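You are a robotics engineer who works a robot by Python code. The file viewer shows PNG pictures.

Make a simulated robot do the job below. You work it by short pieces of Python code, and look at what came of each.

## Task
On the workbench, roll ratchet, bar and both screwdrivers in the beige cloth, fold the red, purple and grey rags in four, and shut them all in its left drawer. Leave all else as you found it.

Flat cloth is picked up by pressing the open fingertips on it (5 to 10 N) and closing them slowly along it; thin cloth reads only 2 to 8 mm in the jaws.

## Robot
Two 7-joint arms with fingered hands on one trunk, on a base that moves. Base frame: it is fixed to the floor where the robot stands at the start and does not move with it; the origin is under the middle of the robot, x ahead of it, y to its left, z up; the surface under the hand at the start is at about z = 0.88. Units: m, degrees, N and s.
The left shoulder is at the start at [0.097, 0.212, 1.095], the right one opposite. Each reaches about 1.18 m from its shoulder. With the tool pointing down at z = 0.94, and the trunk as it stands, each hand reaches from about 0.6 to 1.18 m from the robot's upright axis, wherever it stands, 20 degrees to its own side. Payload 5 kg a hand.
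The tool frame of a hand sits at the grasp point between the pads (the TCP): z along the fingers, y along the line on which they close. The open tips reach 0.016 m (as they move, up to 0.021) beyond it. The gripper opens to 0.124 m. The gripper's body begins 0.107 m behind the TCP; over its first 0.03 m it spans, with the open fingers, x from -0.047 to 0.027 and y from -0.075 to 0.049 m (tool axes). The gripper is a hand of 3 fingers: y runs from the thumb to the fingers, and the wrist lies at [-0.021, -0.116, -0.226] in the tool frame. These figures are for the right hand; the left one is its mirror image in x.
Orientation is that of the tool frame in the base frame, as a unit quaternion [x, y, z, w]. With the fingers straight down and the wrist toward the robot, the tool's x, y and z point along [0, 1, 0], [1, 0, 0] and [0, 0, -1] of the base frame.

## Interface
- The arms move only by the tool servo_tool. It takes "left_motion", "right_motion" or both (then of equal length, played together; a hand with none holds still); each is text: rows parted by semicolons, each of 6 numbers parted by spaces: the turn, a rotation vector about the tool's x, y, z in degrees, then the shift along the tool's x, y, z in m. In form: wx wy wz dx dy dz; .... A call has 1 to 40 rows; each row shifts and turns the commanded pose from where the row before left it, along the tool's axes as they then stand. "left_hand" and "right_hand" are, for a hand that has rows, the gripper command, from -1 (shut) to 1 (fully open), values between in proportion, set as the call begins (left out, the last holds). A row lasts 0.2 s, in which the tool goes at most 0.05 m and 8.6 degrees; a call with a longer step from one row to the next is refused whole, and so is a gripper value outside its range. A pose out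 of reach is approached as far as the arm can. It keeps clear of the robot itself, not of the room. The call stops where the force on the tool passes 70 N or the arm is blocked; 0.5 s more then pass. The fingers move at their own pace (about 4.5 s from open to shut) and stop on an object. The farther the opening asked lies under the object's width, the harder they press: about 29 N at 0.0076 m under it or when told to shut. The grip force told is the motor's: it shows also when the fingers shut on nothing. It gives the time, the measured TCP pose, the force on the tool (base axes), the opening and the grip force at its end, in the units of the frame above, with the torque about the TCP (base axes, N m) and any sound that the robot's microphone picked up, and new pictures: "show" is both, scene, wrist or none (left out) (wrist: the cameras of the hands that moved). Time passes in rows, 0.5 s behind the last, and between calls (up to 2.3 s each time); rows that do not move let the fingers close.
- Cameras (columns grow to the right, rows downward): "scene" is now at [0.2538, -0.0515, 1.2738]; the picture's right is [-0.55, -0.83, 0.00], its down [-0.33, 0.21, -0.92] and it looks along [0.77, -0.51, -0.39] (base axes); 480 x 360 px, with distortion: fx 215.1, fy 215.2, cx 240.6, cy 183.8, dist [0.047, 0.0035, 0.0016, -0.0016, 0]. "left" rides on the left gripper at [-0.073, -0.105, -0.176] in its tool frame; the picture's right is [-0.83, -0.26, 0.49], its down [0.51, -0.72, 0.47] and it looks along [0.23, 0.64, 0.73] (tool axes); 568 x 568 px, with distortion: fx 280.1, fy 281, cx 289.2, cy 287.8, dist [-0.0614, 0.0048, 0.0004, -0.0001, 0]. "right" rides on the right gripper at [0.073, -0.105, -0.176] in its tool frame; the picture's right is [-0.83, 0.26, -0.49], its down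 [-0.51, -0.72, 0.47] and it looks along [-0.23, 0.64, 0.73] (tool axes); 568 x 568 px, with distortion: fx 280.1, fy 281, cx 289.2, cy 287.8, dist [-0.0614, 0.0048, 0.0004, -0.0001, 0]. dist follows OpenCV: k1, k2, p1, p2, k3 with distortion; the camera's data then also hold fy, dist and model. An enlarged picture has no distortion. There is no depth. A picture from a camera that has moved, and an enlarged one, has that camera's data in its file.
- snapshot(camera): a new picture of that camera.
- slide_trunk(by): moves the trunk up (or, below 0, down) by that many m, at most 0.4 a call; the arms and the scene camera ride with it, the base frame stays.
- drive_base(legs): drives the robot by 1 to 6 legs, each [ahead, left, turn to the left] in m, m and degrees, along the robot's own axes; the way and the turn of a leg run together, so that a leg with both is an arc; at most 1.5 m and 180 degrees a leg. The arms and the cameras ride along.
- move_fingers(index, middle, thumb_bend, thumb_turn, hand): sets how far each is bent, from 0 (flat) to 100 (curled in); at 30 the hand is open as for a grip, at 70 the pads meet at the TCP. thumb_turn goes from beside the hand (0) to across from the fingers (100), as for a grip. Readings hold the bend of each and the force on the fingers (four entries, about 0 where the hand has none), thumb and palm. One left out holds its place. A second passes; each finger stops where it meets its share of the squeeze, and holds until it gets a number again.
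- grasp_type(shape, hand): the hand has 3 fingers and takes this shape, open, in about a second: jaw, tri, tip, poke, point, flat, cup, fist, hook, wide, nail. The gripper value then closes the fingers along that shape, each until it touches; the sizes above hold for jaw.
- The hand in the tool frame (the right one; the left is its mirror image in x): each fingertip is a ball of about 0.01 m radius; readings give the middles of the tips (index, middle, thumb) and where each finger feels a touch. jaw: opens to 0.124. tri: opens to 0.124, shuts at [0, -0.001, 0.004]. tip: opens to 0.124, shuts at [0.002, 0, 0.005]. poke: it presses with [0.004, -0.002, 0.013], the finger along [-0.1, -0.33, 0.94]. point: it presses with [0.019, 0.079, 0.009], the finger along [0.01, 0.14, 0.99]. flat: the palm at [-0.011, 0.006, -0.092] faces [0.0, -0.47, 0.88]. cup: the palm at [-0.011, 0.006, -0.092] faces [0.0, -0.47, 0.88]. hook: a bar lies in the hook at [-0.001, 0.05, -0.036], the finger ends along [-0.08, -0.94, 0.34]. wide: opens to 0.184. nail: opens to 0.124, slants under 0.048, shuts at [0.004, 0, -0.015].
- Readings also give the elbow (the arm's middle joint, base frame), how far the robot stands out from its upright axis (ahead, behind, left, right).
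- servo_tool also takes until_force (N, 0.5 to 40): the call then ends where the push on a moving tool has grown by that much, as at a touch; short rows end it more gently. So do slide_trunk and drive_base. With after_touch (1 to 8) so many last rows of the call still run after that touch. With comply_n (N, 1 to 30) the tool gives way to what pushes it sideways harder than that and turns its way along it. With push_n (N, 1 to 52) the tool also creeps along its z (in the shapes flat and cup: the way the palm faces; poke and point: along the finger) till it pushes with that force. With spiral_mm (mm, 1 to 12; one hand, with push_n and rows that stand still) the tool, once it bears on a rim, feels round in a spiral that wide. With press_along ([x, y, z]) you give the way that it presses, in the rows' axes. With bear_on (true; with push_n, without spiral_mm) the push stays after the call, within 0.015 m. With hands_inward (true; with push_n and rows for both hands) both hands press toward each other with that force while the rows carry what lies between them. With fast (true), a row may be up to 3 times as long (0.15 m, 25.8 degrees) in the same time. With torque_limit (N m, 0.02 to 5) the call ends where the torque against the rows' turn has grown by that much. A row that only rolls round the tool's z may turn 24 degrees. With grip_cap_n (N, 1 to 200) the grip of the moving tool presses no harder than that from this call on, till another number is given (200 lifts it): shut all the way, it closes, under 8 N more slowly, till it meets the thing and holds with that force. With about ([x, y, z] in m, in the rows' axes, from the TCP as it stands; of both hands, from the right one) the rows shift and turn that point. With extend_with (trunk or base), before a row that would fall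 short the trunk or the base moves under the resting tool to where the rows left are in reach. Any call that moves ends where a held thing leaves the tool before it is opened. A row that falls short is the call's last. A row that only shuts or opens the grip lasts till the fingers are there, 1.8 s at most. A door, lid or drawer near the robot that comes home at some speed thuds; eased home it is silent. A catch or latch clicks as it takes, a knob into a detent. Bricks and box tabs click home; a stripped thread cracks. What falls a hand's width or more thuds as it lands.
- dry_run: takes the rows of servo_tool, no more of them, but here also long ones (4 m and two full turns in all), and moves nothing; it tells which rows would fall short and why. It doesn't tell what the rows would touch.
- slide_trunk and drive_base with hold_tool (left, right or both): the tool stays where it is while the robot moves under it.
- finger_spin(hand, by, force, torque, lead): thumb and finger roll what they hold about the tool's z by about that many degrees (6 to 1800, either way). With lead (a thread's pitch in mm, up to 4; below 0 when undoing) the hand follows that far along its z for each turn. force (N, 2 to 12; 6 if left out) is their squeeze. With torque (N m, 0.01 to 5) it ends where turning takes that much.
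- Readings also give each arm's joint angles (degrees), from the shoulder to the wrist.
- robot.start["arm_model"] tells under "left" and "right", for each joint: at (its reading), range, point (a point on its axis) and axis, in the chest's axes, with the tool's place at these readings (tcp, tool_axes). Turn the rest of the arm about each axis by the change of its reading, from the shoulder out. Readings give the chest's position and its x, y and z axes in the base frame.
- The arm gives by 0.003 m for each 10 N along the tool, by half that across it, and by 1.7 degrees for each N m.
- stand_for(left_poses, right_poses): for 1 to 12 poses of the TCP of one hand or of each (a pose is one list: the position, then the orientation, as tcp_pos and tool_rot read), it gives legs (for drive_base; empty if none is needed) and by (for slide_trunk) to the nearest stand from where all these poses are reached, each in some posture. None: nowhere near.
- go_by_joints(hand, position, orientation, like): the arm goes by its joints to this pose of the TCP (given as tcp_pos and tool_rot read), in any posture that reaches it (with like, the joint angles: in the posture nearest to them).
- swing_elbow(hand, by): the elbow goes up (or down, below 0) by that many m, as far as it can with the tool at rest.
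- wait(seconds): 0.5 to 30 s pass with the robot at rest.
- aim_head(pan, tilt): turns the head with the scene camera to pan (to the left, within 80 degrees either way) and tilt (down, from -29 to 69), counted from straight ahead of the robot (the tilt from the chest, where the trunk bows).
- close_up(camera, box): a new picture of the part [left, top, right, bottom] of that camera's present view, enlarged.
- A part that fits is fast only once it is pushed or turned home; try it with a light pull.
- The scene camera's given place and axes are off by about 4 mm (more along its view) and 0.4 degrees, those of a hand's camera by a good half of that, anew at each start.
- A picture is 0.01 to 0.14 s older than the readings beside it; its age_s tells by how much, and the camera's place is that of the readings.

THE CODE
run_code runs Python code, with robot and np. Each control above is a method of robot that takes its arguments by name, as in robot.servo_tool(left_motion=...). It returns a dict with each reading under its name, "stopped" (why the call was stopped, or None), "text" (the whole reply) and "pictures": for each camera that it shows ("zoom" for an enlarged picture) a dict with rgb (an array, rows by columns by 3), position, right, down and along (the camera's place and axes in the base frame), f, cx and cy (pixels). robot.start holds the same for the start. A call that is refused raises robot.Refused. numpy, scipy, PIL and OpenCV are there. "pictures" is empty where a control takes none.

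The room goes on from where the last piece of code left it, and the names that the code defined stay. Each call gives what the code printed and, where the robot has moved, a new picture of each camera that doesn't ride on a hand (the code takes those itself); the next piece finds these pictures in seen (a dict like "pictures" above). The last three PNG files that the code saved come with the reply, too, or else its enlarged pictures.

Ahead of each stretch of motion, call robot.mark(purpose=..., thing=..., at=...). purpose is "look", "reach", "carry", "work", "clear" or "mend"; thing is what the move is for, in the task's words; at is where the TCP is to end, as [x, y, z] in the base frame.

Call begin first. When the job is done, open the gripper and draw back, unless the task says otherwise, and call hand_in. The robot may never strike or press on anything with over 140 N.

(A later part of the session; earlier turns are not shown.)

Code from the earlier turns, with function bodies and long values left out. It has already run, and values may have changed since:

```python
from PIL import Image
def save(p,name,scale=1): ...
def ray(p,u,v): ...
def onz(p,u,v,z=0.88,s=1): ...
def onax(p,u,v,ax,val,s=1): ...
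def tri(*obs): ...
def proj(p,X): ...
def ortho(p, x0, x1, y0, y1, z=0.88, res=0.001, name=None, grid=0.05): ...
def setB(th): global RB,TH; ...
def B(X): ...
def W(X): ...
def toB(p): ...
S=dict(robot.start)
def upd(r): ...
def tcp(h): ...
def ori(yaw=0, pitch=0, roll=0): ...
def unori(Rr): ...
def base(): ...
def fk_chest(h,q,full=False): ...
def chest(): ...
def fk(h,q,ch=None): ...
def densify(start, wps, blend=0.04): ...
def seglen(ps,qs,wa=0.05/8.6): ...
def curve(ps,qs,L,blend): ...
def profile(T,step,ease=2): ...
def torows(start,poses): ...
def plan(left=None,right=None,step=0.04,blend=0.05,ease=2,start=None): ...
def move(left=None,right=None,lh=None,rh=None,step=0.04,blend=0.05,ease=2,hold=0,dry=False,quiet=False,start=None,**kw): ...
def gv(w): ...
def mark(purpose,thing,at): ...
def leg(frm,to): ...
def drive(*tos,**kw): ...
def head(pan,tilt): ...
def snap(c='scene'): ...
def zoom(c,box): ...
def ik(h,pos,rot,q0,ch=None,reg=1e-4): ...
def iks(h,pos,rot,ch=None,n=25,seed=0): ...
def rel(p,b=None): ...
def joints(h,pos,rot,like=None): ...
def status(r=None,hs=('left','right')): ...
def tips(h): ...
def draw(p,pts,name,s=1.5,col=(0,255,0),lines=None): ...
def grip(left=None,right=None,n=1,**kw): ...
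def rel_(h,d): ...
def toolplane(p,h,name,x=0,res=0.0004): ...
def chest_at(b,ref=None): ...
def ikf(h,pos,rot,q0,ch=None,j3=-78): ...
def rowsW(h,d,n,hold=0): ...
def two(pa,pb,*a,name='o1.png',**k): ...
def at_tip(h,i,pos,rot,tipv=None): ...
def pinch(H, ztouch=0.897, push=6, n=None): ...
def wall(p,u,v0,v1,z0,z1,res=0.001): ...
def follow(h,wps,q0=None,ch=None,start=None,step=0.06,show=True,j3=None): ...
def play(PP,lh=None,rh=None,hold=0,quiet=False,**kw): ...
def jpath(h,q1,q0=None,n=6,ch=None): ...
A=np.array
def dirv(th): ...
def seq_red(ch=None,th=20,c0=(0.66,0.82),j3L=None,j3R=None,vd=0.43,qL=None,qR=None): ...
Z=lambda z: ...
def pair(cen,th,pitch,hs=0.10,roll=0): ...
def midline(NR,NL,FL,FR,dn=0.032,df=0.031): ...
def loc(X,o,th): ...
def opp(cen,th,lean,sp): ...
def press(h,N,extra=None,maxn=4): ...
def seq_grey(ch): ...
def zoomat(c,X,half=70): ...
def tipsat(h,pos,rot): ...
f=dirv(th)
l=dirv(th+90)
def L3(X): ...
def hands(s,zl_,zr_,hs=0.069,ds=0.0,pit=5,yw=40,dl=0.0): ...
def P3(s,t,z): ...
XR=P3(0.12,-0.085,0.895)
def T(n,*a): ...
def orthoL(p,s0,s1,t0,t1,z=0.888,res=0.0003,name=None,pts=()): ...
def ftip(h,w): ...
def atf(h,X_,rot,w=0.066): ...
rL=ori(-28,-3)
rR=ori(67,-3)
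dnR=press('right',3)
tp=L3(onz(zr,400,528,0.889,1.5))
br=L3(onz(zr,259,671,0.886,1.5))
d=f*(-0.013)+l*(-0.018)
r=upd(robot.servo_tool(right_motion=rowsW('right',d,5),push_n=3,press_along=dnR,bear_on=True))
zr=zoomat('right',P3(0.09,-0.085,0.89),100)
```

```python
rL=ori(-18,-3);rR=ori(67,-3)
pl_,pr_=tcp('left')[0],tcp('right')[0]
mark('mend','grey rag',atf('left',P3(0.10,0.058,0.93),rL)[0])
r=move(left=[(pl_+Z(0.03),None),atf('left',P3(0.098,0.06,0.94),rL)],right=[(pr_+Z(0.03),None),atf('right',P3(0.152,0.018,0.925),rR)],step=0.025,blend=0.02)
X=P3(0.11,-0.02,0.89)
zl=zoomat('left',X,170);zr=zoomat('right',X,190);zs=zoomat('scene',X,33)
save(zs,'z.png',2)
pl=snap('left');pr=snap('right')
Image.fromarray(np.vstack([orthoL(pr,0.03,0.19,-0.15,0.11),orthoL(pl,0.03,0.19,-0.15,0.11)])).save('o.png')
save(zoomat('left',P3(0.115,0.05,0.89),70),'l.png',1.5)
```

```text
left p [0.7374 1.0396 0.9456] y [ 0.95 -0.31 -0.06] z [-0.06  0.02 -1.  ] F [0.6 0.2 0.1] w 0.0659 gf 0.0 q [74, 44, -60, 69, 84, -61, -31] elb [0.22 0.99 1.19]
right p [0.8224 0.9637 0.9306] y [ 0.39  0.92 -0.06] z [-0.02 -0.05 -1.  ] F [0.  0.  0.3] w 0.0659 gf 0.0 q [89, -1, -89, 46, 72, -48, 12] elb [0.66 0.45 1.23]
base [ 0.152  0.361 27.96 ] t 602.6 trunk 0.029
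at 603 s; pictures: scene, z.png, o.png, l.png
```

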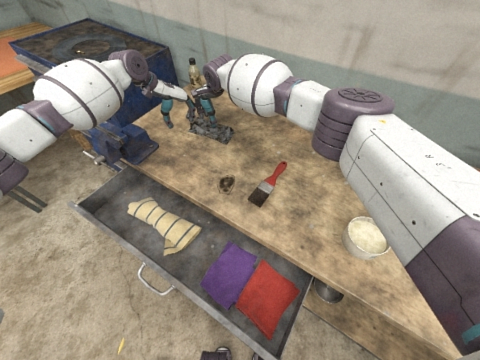

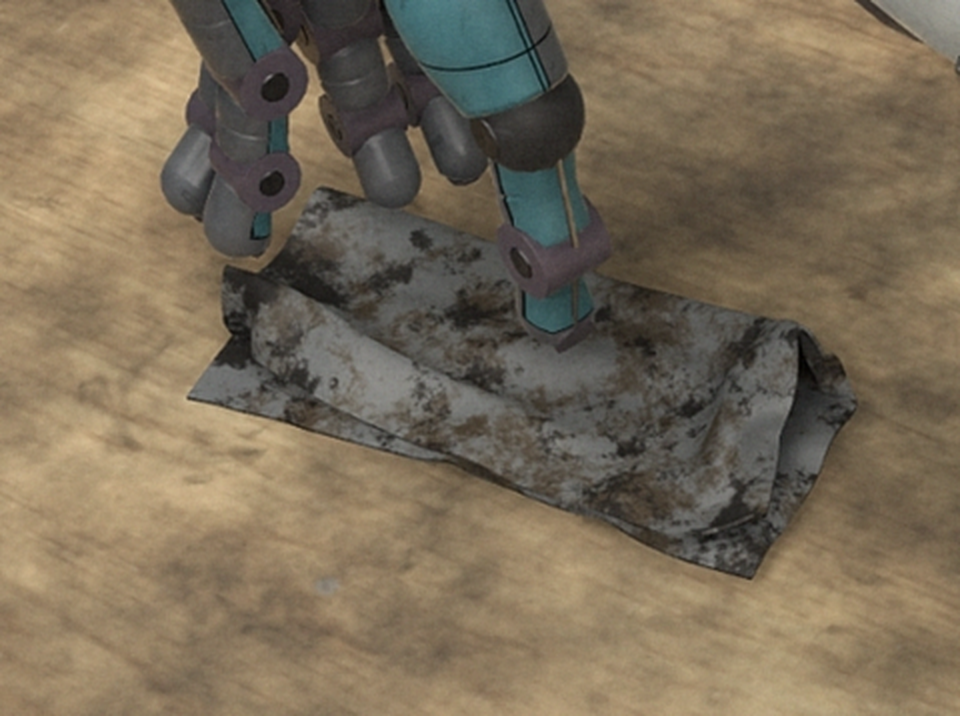

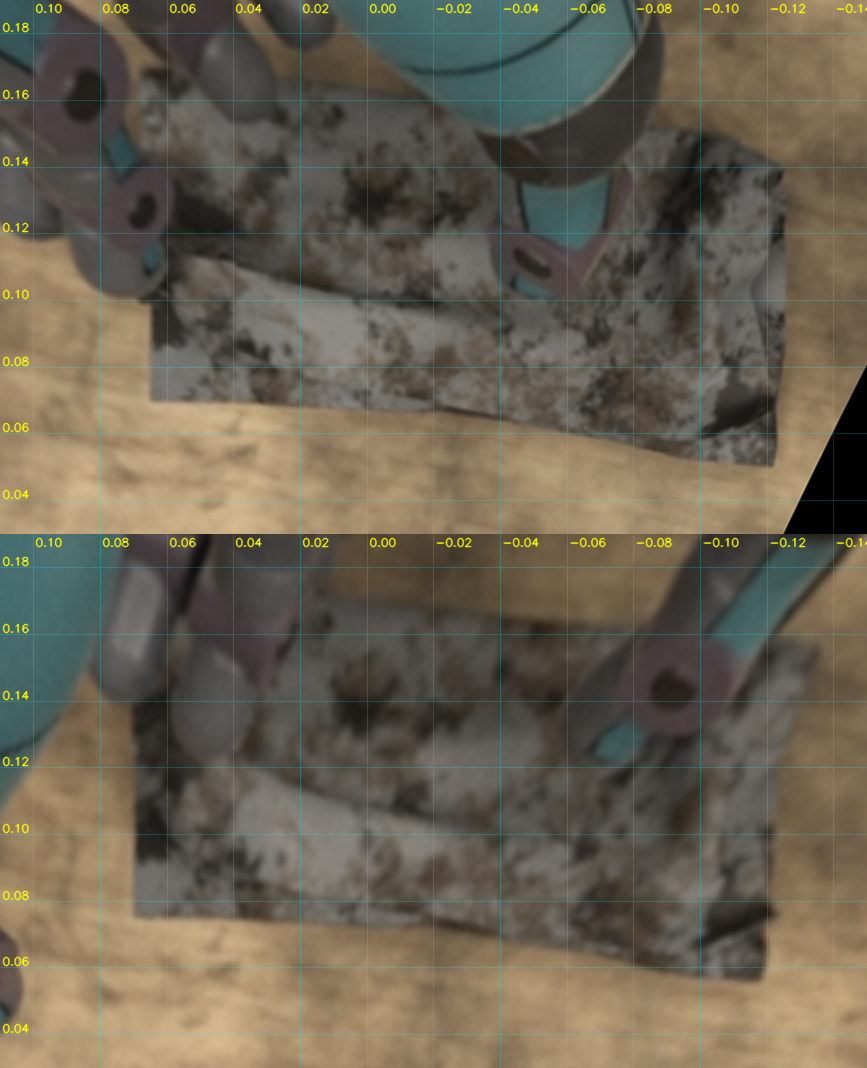

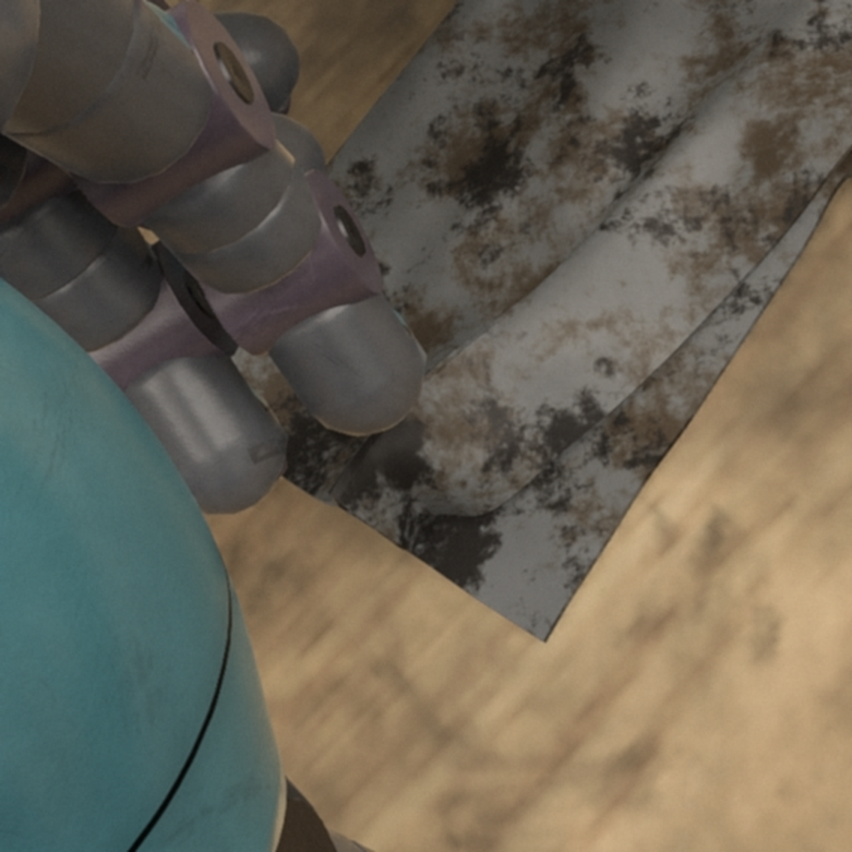

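```python
mark('mend','grey rag',atf('left',P3(0.08,0.06,0.895),rL)[0])
r=move(left=[atf('left',P3(0.095,0.053,0.915),rL),atf('left',P3(0.107,0.049,0.8985),rL)],right=[atf('right',P3(0.150,0.018,0.910),rR),atf('right',P3(0.150,0.018,0.8965),rR)],step=0.01,ease=1,blend=0.01)
dnR=press('right',5)
save(zoomat('scene',P3(0.115,0.04,0.89),20),'z.png',2);save(zoomat('left',P3(0.105,0.05,0.89),70),'l.png',1.5)
print([L3(t) for t in tips('right')],[L3(t) for t in tips('left')])
```

```text
+ left_touch : [None, [0.015, 0.0777, -0.0451], None]
  + right_touch : [[0.0211, 0.0521, -0.0482], None, None]
left p [0.7465 1.0306 0.9065] y [ 0.95 -0.31 -0.03] z [-0.03  0.01 -1.  ] F [-9.2  1.2  4. ] w 0.0641 gf 0.1 q [71, 42, -59, 67, 84, -57, -33] elb [0.22 0.98 1.17]
right p [0.8244 0.9603 0.9017] y [ 0.41  0.91 -0.06] z [-0.03 -0.06 -1.  ] F [ 9.9 -0.8 -2.2] w 0.0662 gf 0.0 q [88, -2, -90, 43, 73, -46, 11] elb [0.65 0.45 1.22]
base [ 0.152  0.361 27.96 ] t 604.4 trunk 0.029
right 6.0 [0.8351 1.002  0.8942]
[array([0.145, 0.02 , 0.894]), array([0.164, 0.005, 0.894]), array([ 0.098, -0.051,  0.9  ])] [array([0.097, 0.041, 0.899]), array([0.109, 0.061, 0.899]), array([0.029, 0.095, 0.904])]
at 605 s; pictures: scene, z.png, l.png
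```

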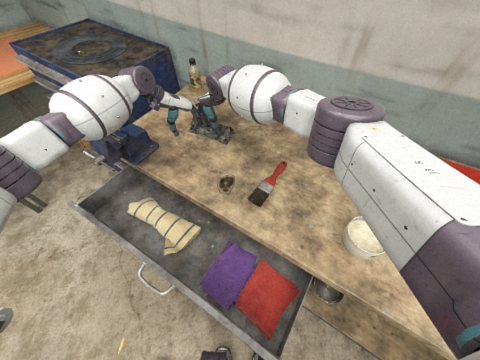

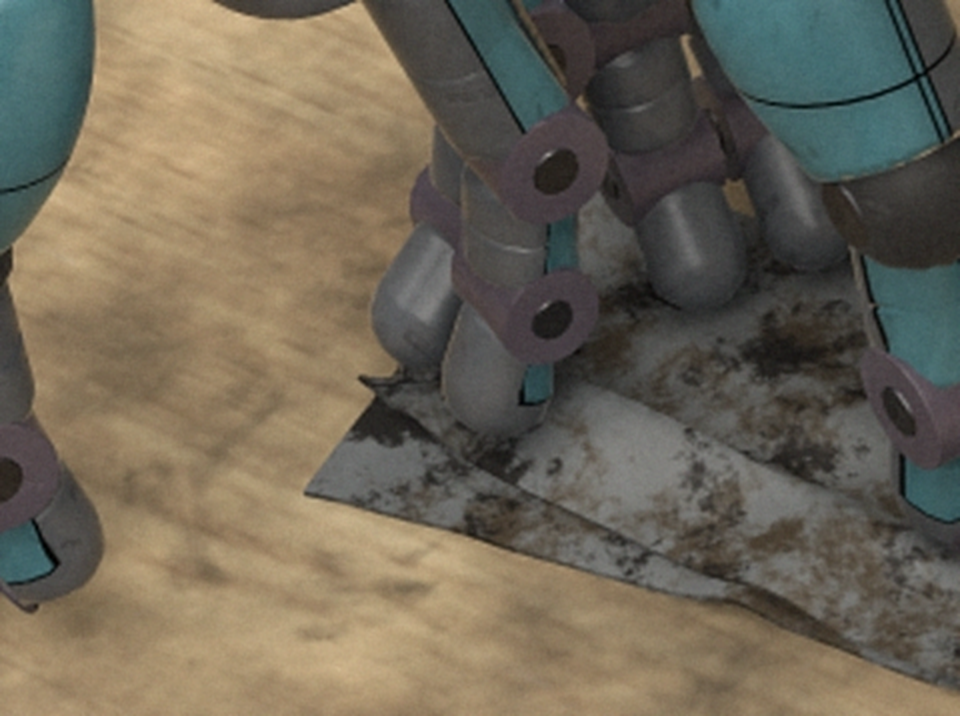

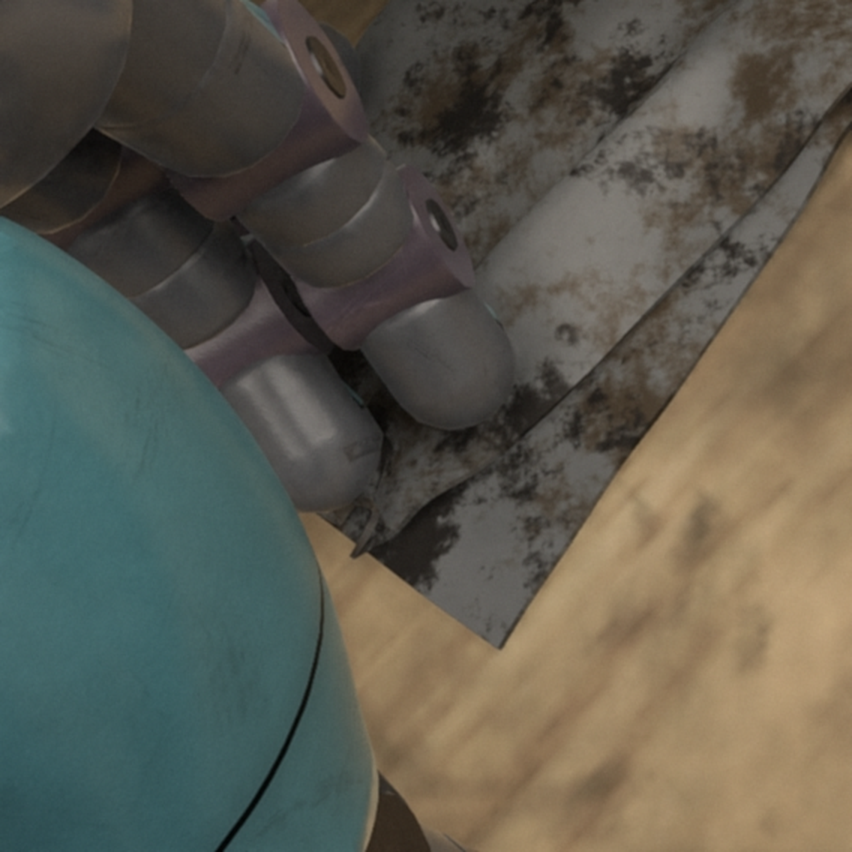

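```python
p_=tcp('left')[0]
r=move(left=[(p_-f*0.008+l*0.001-Z(0.0045),None)],step=0.005,ease=0)
dnL=press('left',3,maxn=2)
d=f*(-0.022)+l*(0.006)
r=upd(robot.servo_tool(left_motion=rowsW('left',d,5),push_n=3,press_along=dnL,bear_on=True));status(r)
save(zoomat('scene',P3(0.11,-0.02,0.89),33),'z.png',2);save(zoomat('left',P3(0.095,0.05,0.89),80),'l.png',1.5);save(zoomat('right',P3(0.10,0.05,0.89),80),'r.png',1.5)
print([L3(t) for t in tips('right')],[L3(t) for t in tips('left')])
```

```text
+ left_touch : [None, [0.0187, 0.0819, -0.0462], None]
  + right_still pressing with : 5
  + right_touch : [[0.0226, 0.0508, -0.0467], None, None]
left p [0.74   1.0293 0.9036] y [ 0.95 -0.31 -0.03] z [-0.03  0.01 -1.  ] F [-4.5  2.3  5.9] w 0.0677 gf 0.1 q [70, 43, -59, 68, 84, -57, -32] elb [0.21 0.98 1.17]
base [ 0.152  0.361 27.96 ] t 606.0 trunk 0.029
left 2.9 [0.7771 1.0084 0.8971]
  + left_still pressing with : 3
  + right_still pressing with : 5
left p [0.7176 1.0277 0.9033] y [ 0.95 -0.31 -0.05] z [-0.05  0.01 -1.  ] F [ 1.6 -0.1  1.5] w 0.0662 gf 0.1 q [69, 46, -59, 72, 84, -57, -32] elb [0.19 0.99 1.17]
right p [0.8204 0.9638 0.9011] y [ 0.39  0.92 -0.05] z [-0.02 -0.04 -1.  ] F [-0.4  0.3  5.7] w 0.0662 gf 0.0 q [88, -2, -90, 44, 72, -45, 11] elb [0.65 0.45 1.22]
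base [ 0.152  0.361 27.96 ] t 608.7 trunk 0.029
[array([0.139, 0.025, 0.894]), array([0.16 , 0.011, 0.893]), array([ 0.094, -0.048,  0.899])] [array([0.069, 0.045, 0.896]), array([0.083, 0.066, 0.897]), array([0.001, 0.1  , 0.902])]
at 609 s; pictures: scene, z.png, l.png, r.png
```

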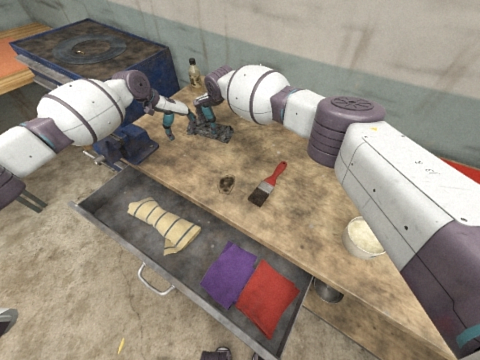

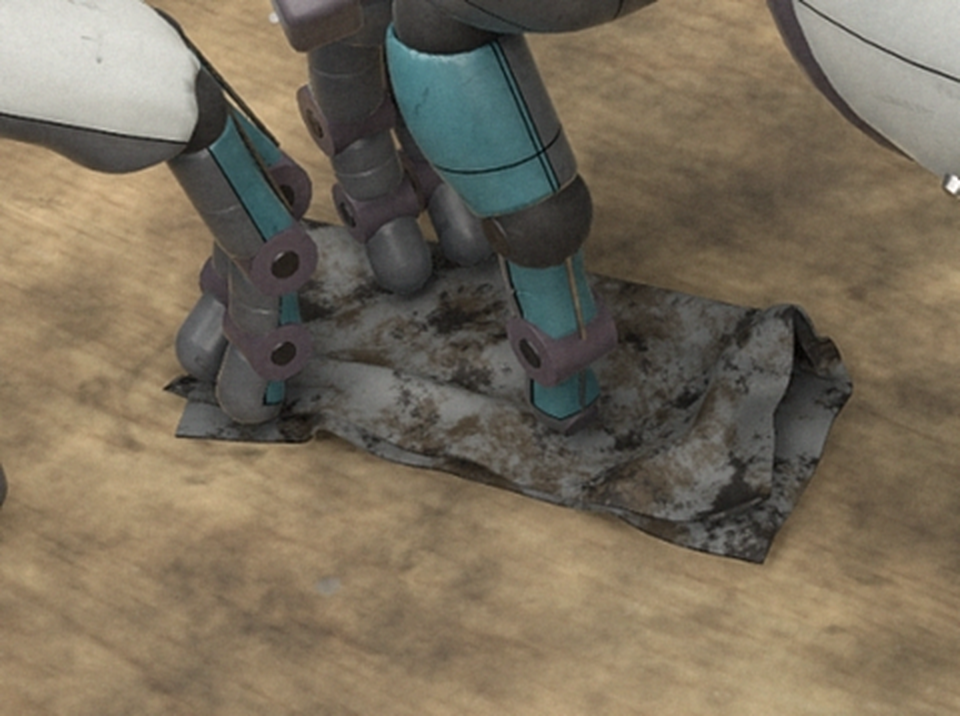

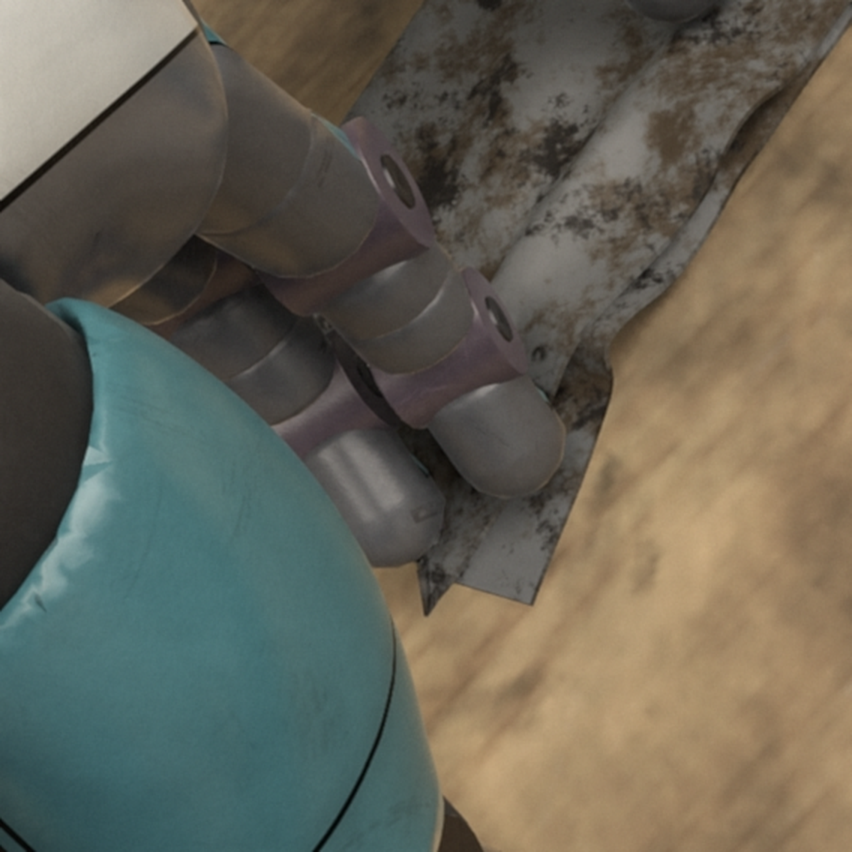

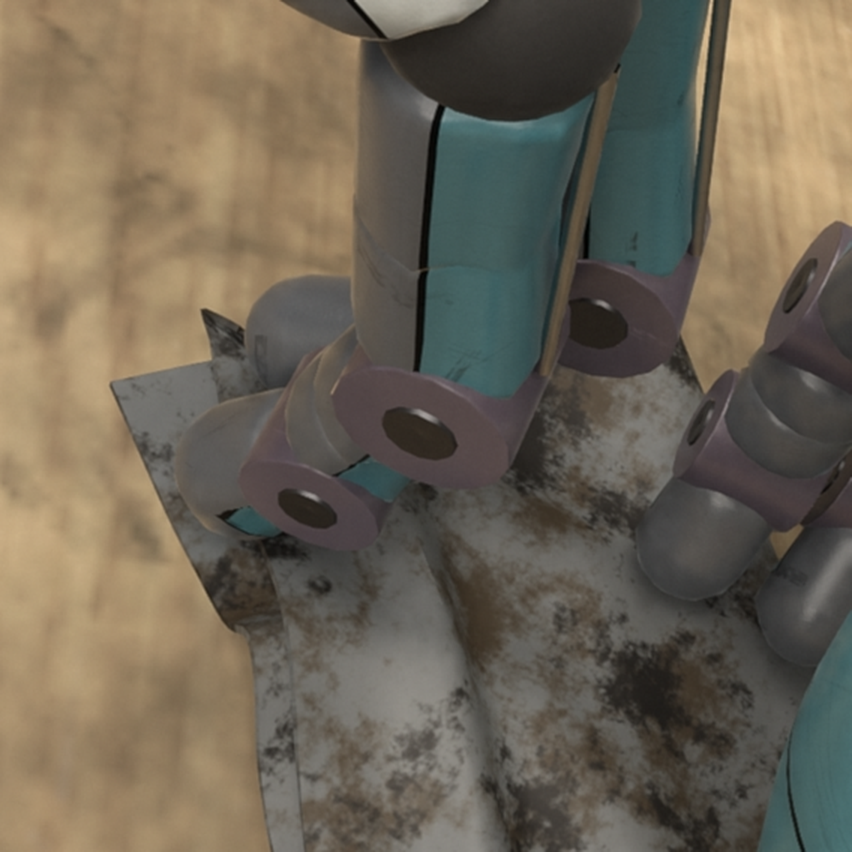

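```python
d=f*0.005+l*0.012
r=upd(robot.servo_tool(left_motion=rowsW('left',d,3),push_n=4,press_along=dnL,bear_on=True))
rR=ori(95,-3);pr_=tcp('right')[0]
tgt=atf('right',P3(0.122,-0.106,0.897),rR)
mark('mend','grey rag',tgt[0])
r=move(right=[(pr_+Z(0.03),None),atf('right',P3(0.122,-0.104,0.93),rR),tgt],step=0.025,blend=0.02)
dnR=press('right',5,maxn=2)
save(zoomat('scene',P3(0.11,-0.03,0.89),33),'z.png',2);save(zoomat('left',P3(0.11,-0.03,0.89),150),'l.png',1.5);save(zoomat('right',P3(0.11,-0.05,0.89),130),'r.png',1.5)
print([L3(t) for t in tips('right')],[L3(t) for t in tips('left')])
```

```text
+ left_still pressing with : 4
right p [0.846  0.8305 0.9029] y [-0.08  0.99 -0.06] z [ 0.   -0.06 -1.  ] F [-0.3  0.1  0.8] w 0.0659 gf 0.0 q [84, 14, -82, 58, 89, -52, -29] elb [0.71 0.33 1.2 ]
base [ 0.152  0.361 27.96 ] t 612.8 trunk 0.029
right 3.5 [0.8335 0.8712 0.8938]
[array([ 0.11 , -0.106,  0.894]), array([ 0.135, -0.11 ,  0.894]), array([ 0.104, -0.191,  0.9  ])] [array([0.075, 0.059, 0.896]), array([0.089, 0.079, 0.897]), array([0.007, 0.113, 0.902])]
at 614 s; pictures: scene, z.png, l.png, r.png
```

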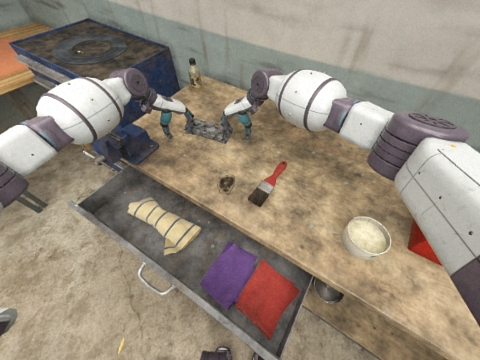

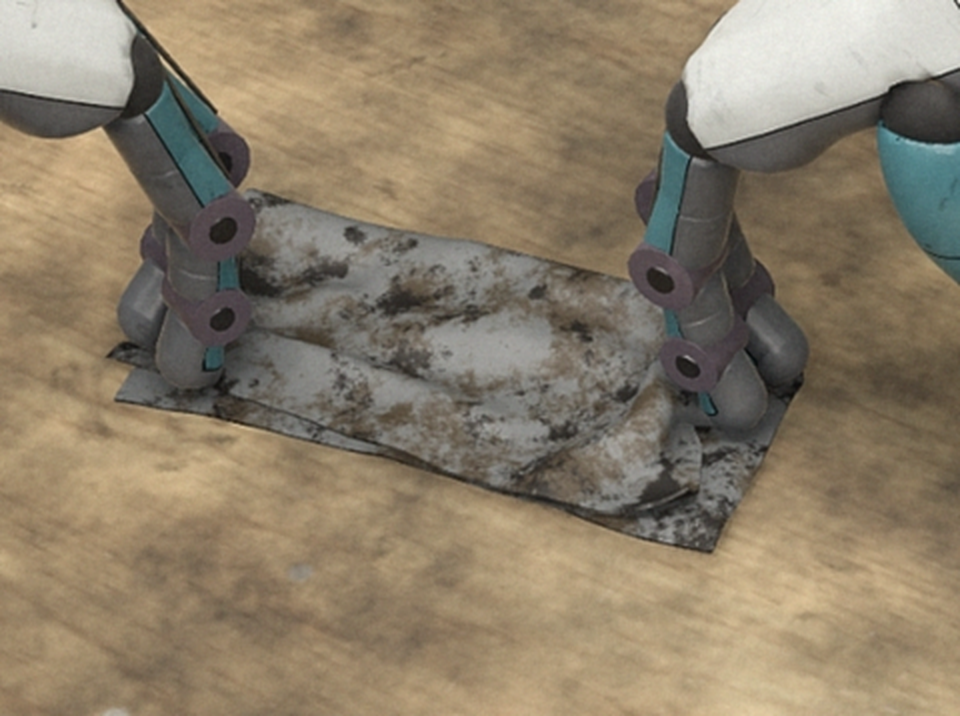

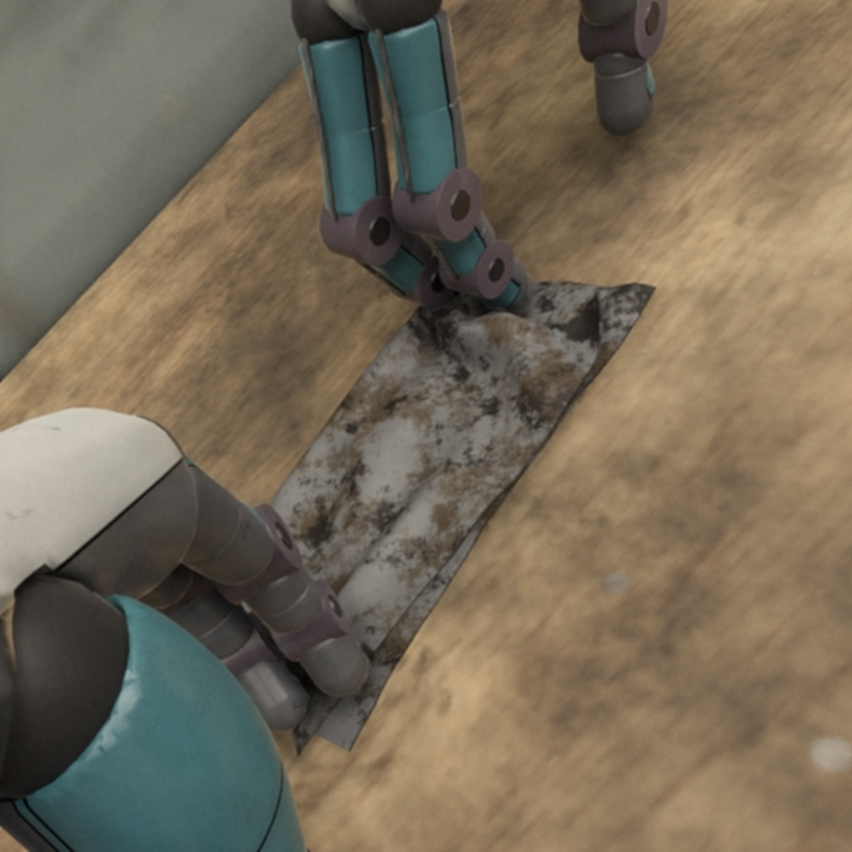

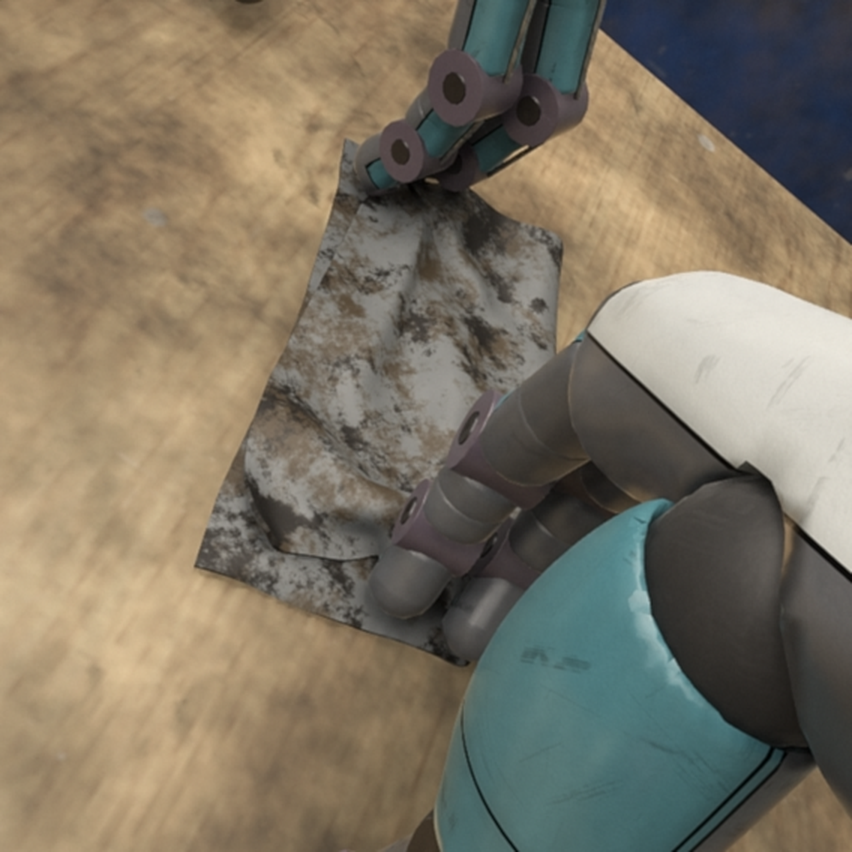

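```python
zr=zoomat('right',P3(0.11,-0.05,0.89),130);zl=zoomat('left',P3(0.11,-0.03,0.89),150);zs=zoomat('scene',P3(0.11,-0.03,0.89),33)
for n,(x,y,z_) in dict(tip=(272,548,0.89),edge=(375,558,0.888),BR=(195,566,0.886),spR=(466,665,0.886),BL=(346,140,0.886),spL=(562,236,0.888),crest=(340,470,0.9),foot=(345,440,0.888)).items(): print(n,L3(onz(zr,x,y,z_,1.5)))
T('tip',(zr,272,548,1.5),(zl,598,290,1.5));T('crest',(zr,400,492,1.5),(zl,505,313,1.5))
Image.fromarray(np.vstack([orthoL(zr,0.03,0.19,-0.15,0.11),orthoL(zl,0.03,0.19,-0.15,0.11)])).save('o.png')
```

```text
tip [ 0.072 -0.109  0.89 ]
edge [ 0.102 -0.098  0.888]
BR [ 0.055 -0.119  0.886]
spR [ 0.135 -0.118  0.886]
BL [0.061 0.071 0.886]
spL [0.158 0.086 0.888]
crest [ 0.082 -0.084  0.9  ]
foot [ 0.086 -0.063  0.888]
tip [ 0.075 -0.107  0.89 ] [0.0029, 0.0029]
crest [ 0.1   -0.084  0.902] [0.0, 0.0]
at 614 s; pictures: o.png
```

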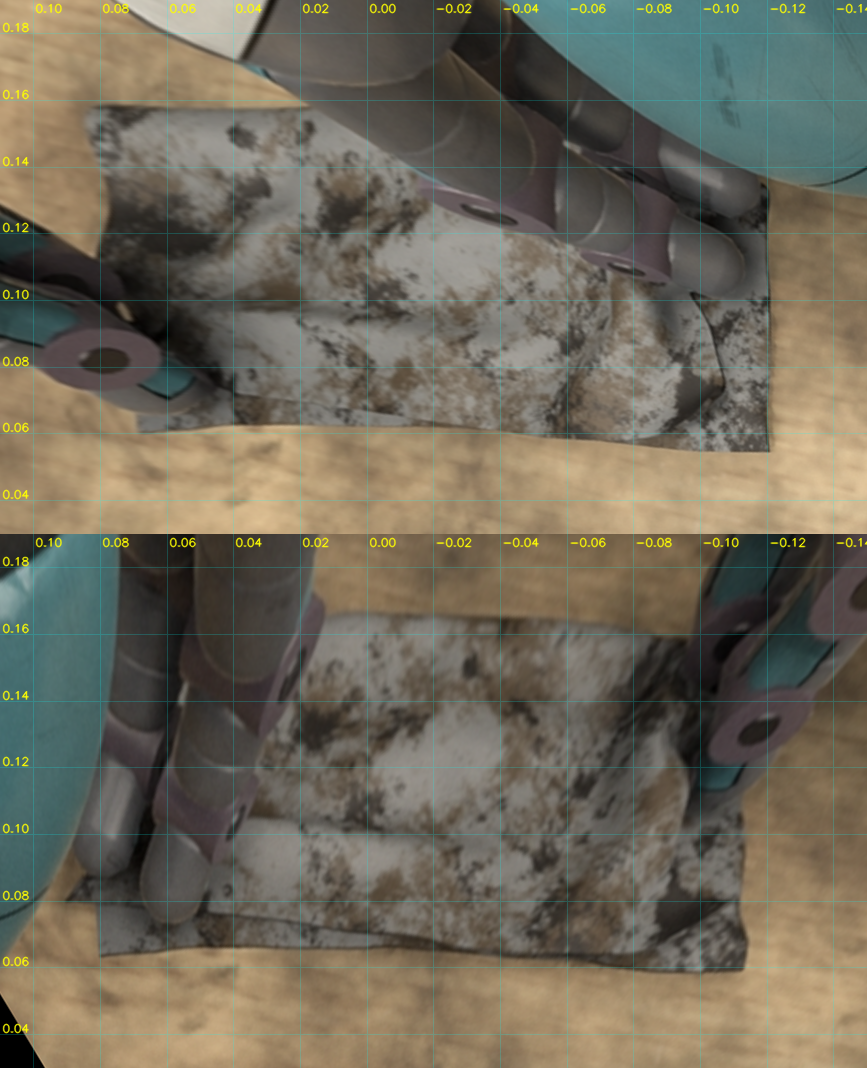

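```python
pr_=tcp('right')[0]
tgt=atf('right',P3(0.101,-0.085,0.896),rR)
r=move(right=[(pr_+Z(0.022),None),atf('right',P3(0.102,-0.09,0.917),rR),tgt],step=0.012,blend=0.012,ease=1)
dnR=press('right',3,maxn=2)
d=f*(-0.003)+l*(-0.021)
r=upd(robot.servo_tool(right_motion=rowsW('right',d,5),push_n=3,press_along=dnR,bear_on=True));status(r)
save(zoomat('scene',P3(0.11,-0.03,0.89),33),'z.png',2);save(zoomat('left',P3(0.11,-0.03,0.89),150),'l.png',1.5);save(zoomat('right',P3(0.11,-0.05,0.89),130),'r.png',1.5)
print([L3(t) for t in tips('right')],[L3(t) for t in tips('left')])
```

```text
+ left_still pressing with : 4
right p [0.8195 0.8453 0.9022] y [-0.09  0.99 -0.06] z [ 0.   -0.06 -1.  ] F [-0.3 -0.3  0.7] w 0.0659 gf 0.0 q [84, 13, -82, 60, 86, -52, -26] elb [0.71 0.33 1.2 ]
base [ 0.152  0.361 27.96 ] t 615.4 trunk 0.029
right 2.5 [0.8078 0.8864 0.8939]
  + left_still pressing with : 4
  + right_still pressing with : 3
left p [0.7193 1.042  0.9037] y [ 0.95 -0.31 -0.05] z [-0.04  0.02 -1.  ] F [0.5 0.2 4.2] w 0.0659 gf 0.0 q [70, 45, -58, 69, 84, -58, -34] elb [0.2  0.99 1.17]
right p [0.8222 0.8249 0.901 ] y [-0.09  0.99 -0.05] z [ 0.   -0.05 -1.  ] F [-1.1  1.7  3.2] w 0.0662 gf 0.0 q [83, 16, -82, 64, 86, -52, -25] elb [0.71 0.31 1.19]
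base [ 0.152  0.361 27.96 ] t 618.0 trunk 0.029
[array([ 0.087, -0.104,  0.894]), array([ 0.11 , -0.109,  0.894]), array([ 0.08 , -0.191,  0.899])] [array([0.074, 0.059, 0.897]), array([0.087, 0.077, 0.897]), array([0.007, 0.113, 0.902])]
at 618 s; pictures: scene, z.png, l.png, r.png
```

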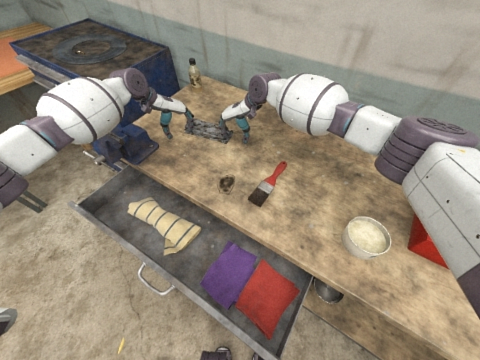

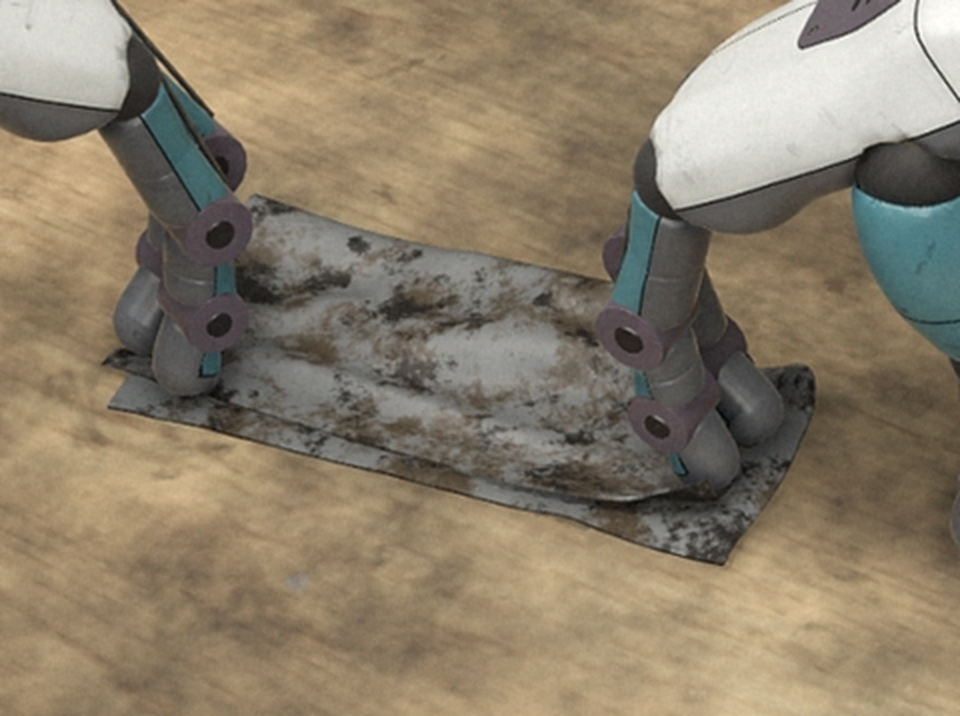

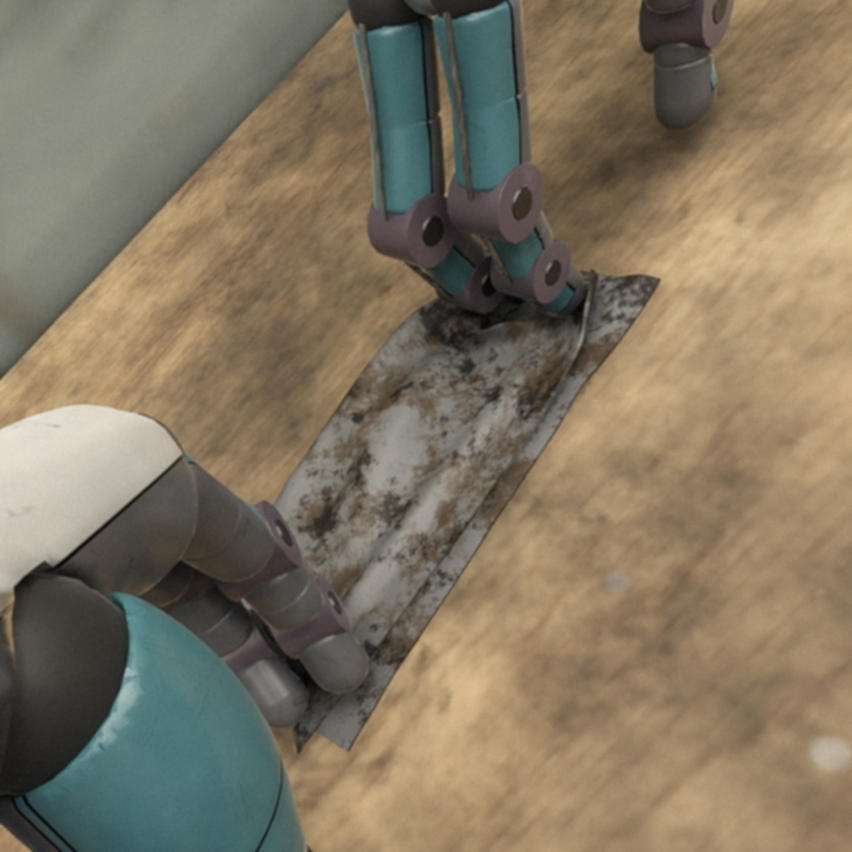

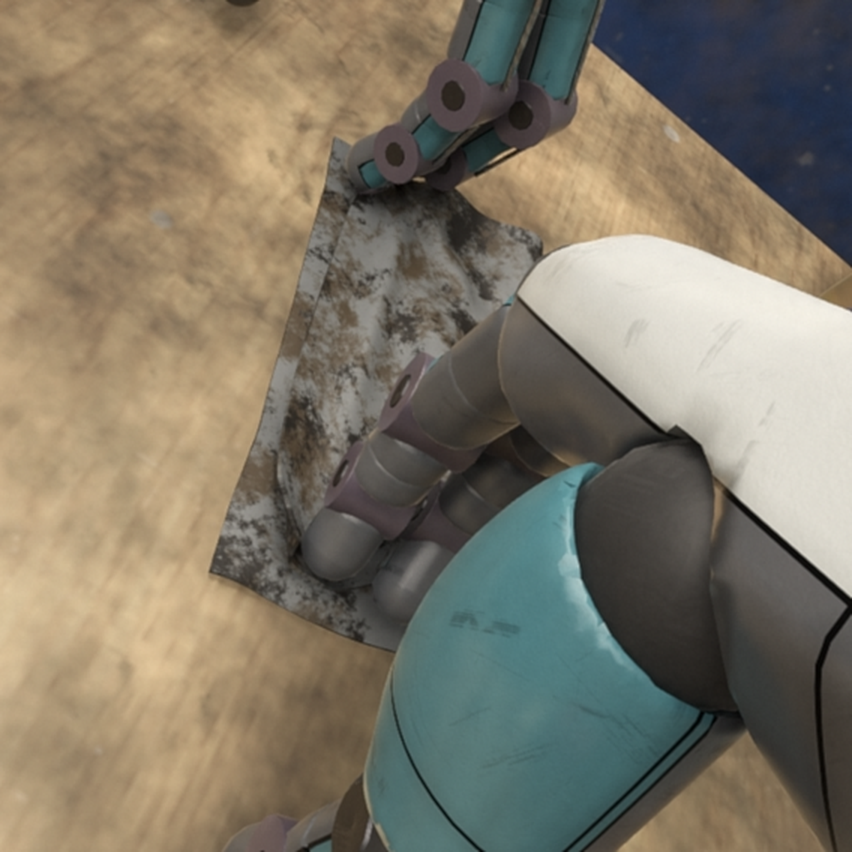

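```python
pl_,pr_=tcp('left')[0],tcp('right')[0]
mark('reach','grey rag',P3(0.105,-0.02,0.90))
r=move(left=[(pl_+Z(0.025),None),(P3(0.09,0.045,0.955),ori(-60,0))],right=[(pr_+Z(0.025),None),(pr_+Z(0.05)-l*0.015,None)],step=0.025,blend=0.02)
X=P3(0.105,-0.02,0.89)
zl=zoomat('left',X,160);zr=zoomat('right',X,150);zs=zoomat('scene',X,33)
save(zs,'z.png',2);save(zr,'r.png',1.5)
Image.fromarray(np.vstack([orthoL(zr,0.03,0.19,-0.15,0.11),orthoL(zl,0.03,0.19,-0.15,0.11)])).save('o.png')
```

```text
left p [0.7756 1.0116 0.9529] y [ 0.5  -0.86 -0.  ] z [-0.  0. -1.] F [0.7 0.5 0.2] w 0.0659 gf 0.0 q [80, 29, -56, 42, 97, -84, -83] elb [0.34 0.94 1.2 ]
right p [0.8259 0.8107 0.9494] y [-0.09  0.99 -0.05] z [ 0.   -0.05 -1.  ] F [-0.2  0.  -0.1] w 0.0659 gf 0.2 q [85, 19, -80, 69, 86, -55, -23] elb [0.72 0.29 1.21]
base [ 0.152  0.361 27.96 ] t 621.2 trunk 0.029
at 621 s; pictures: scene, z.png, r.png, o.png
```

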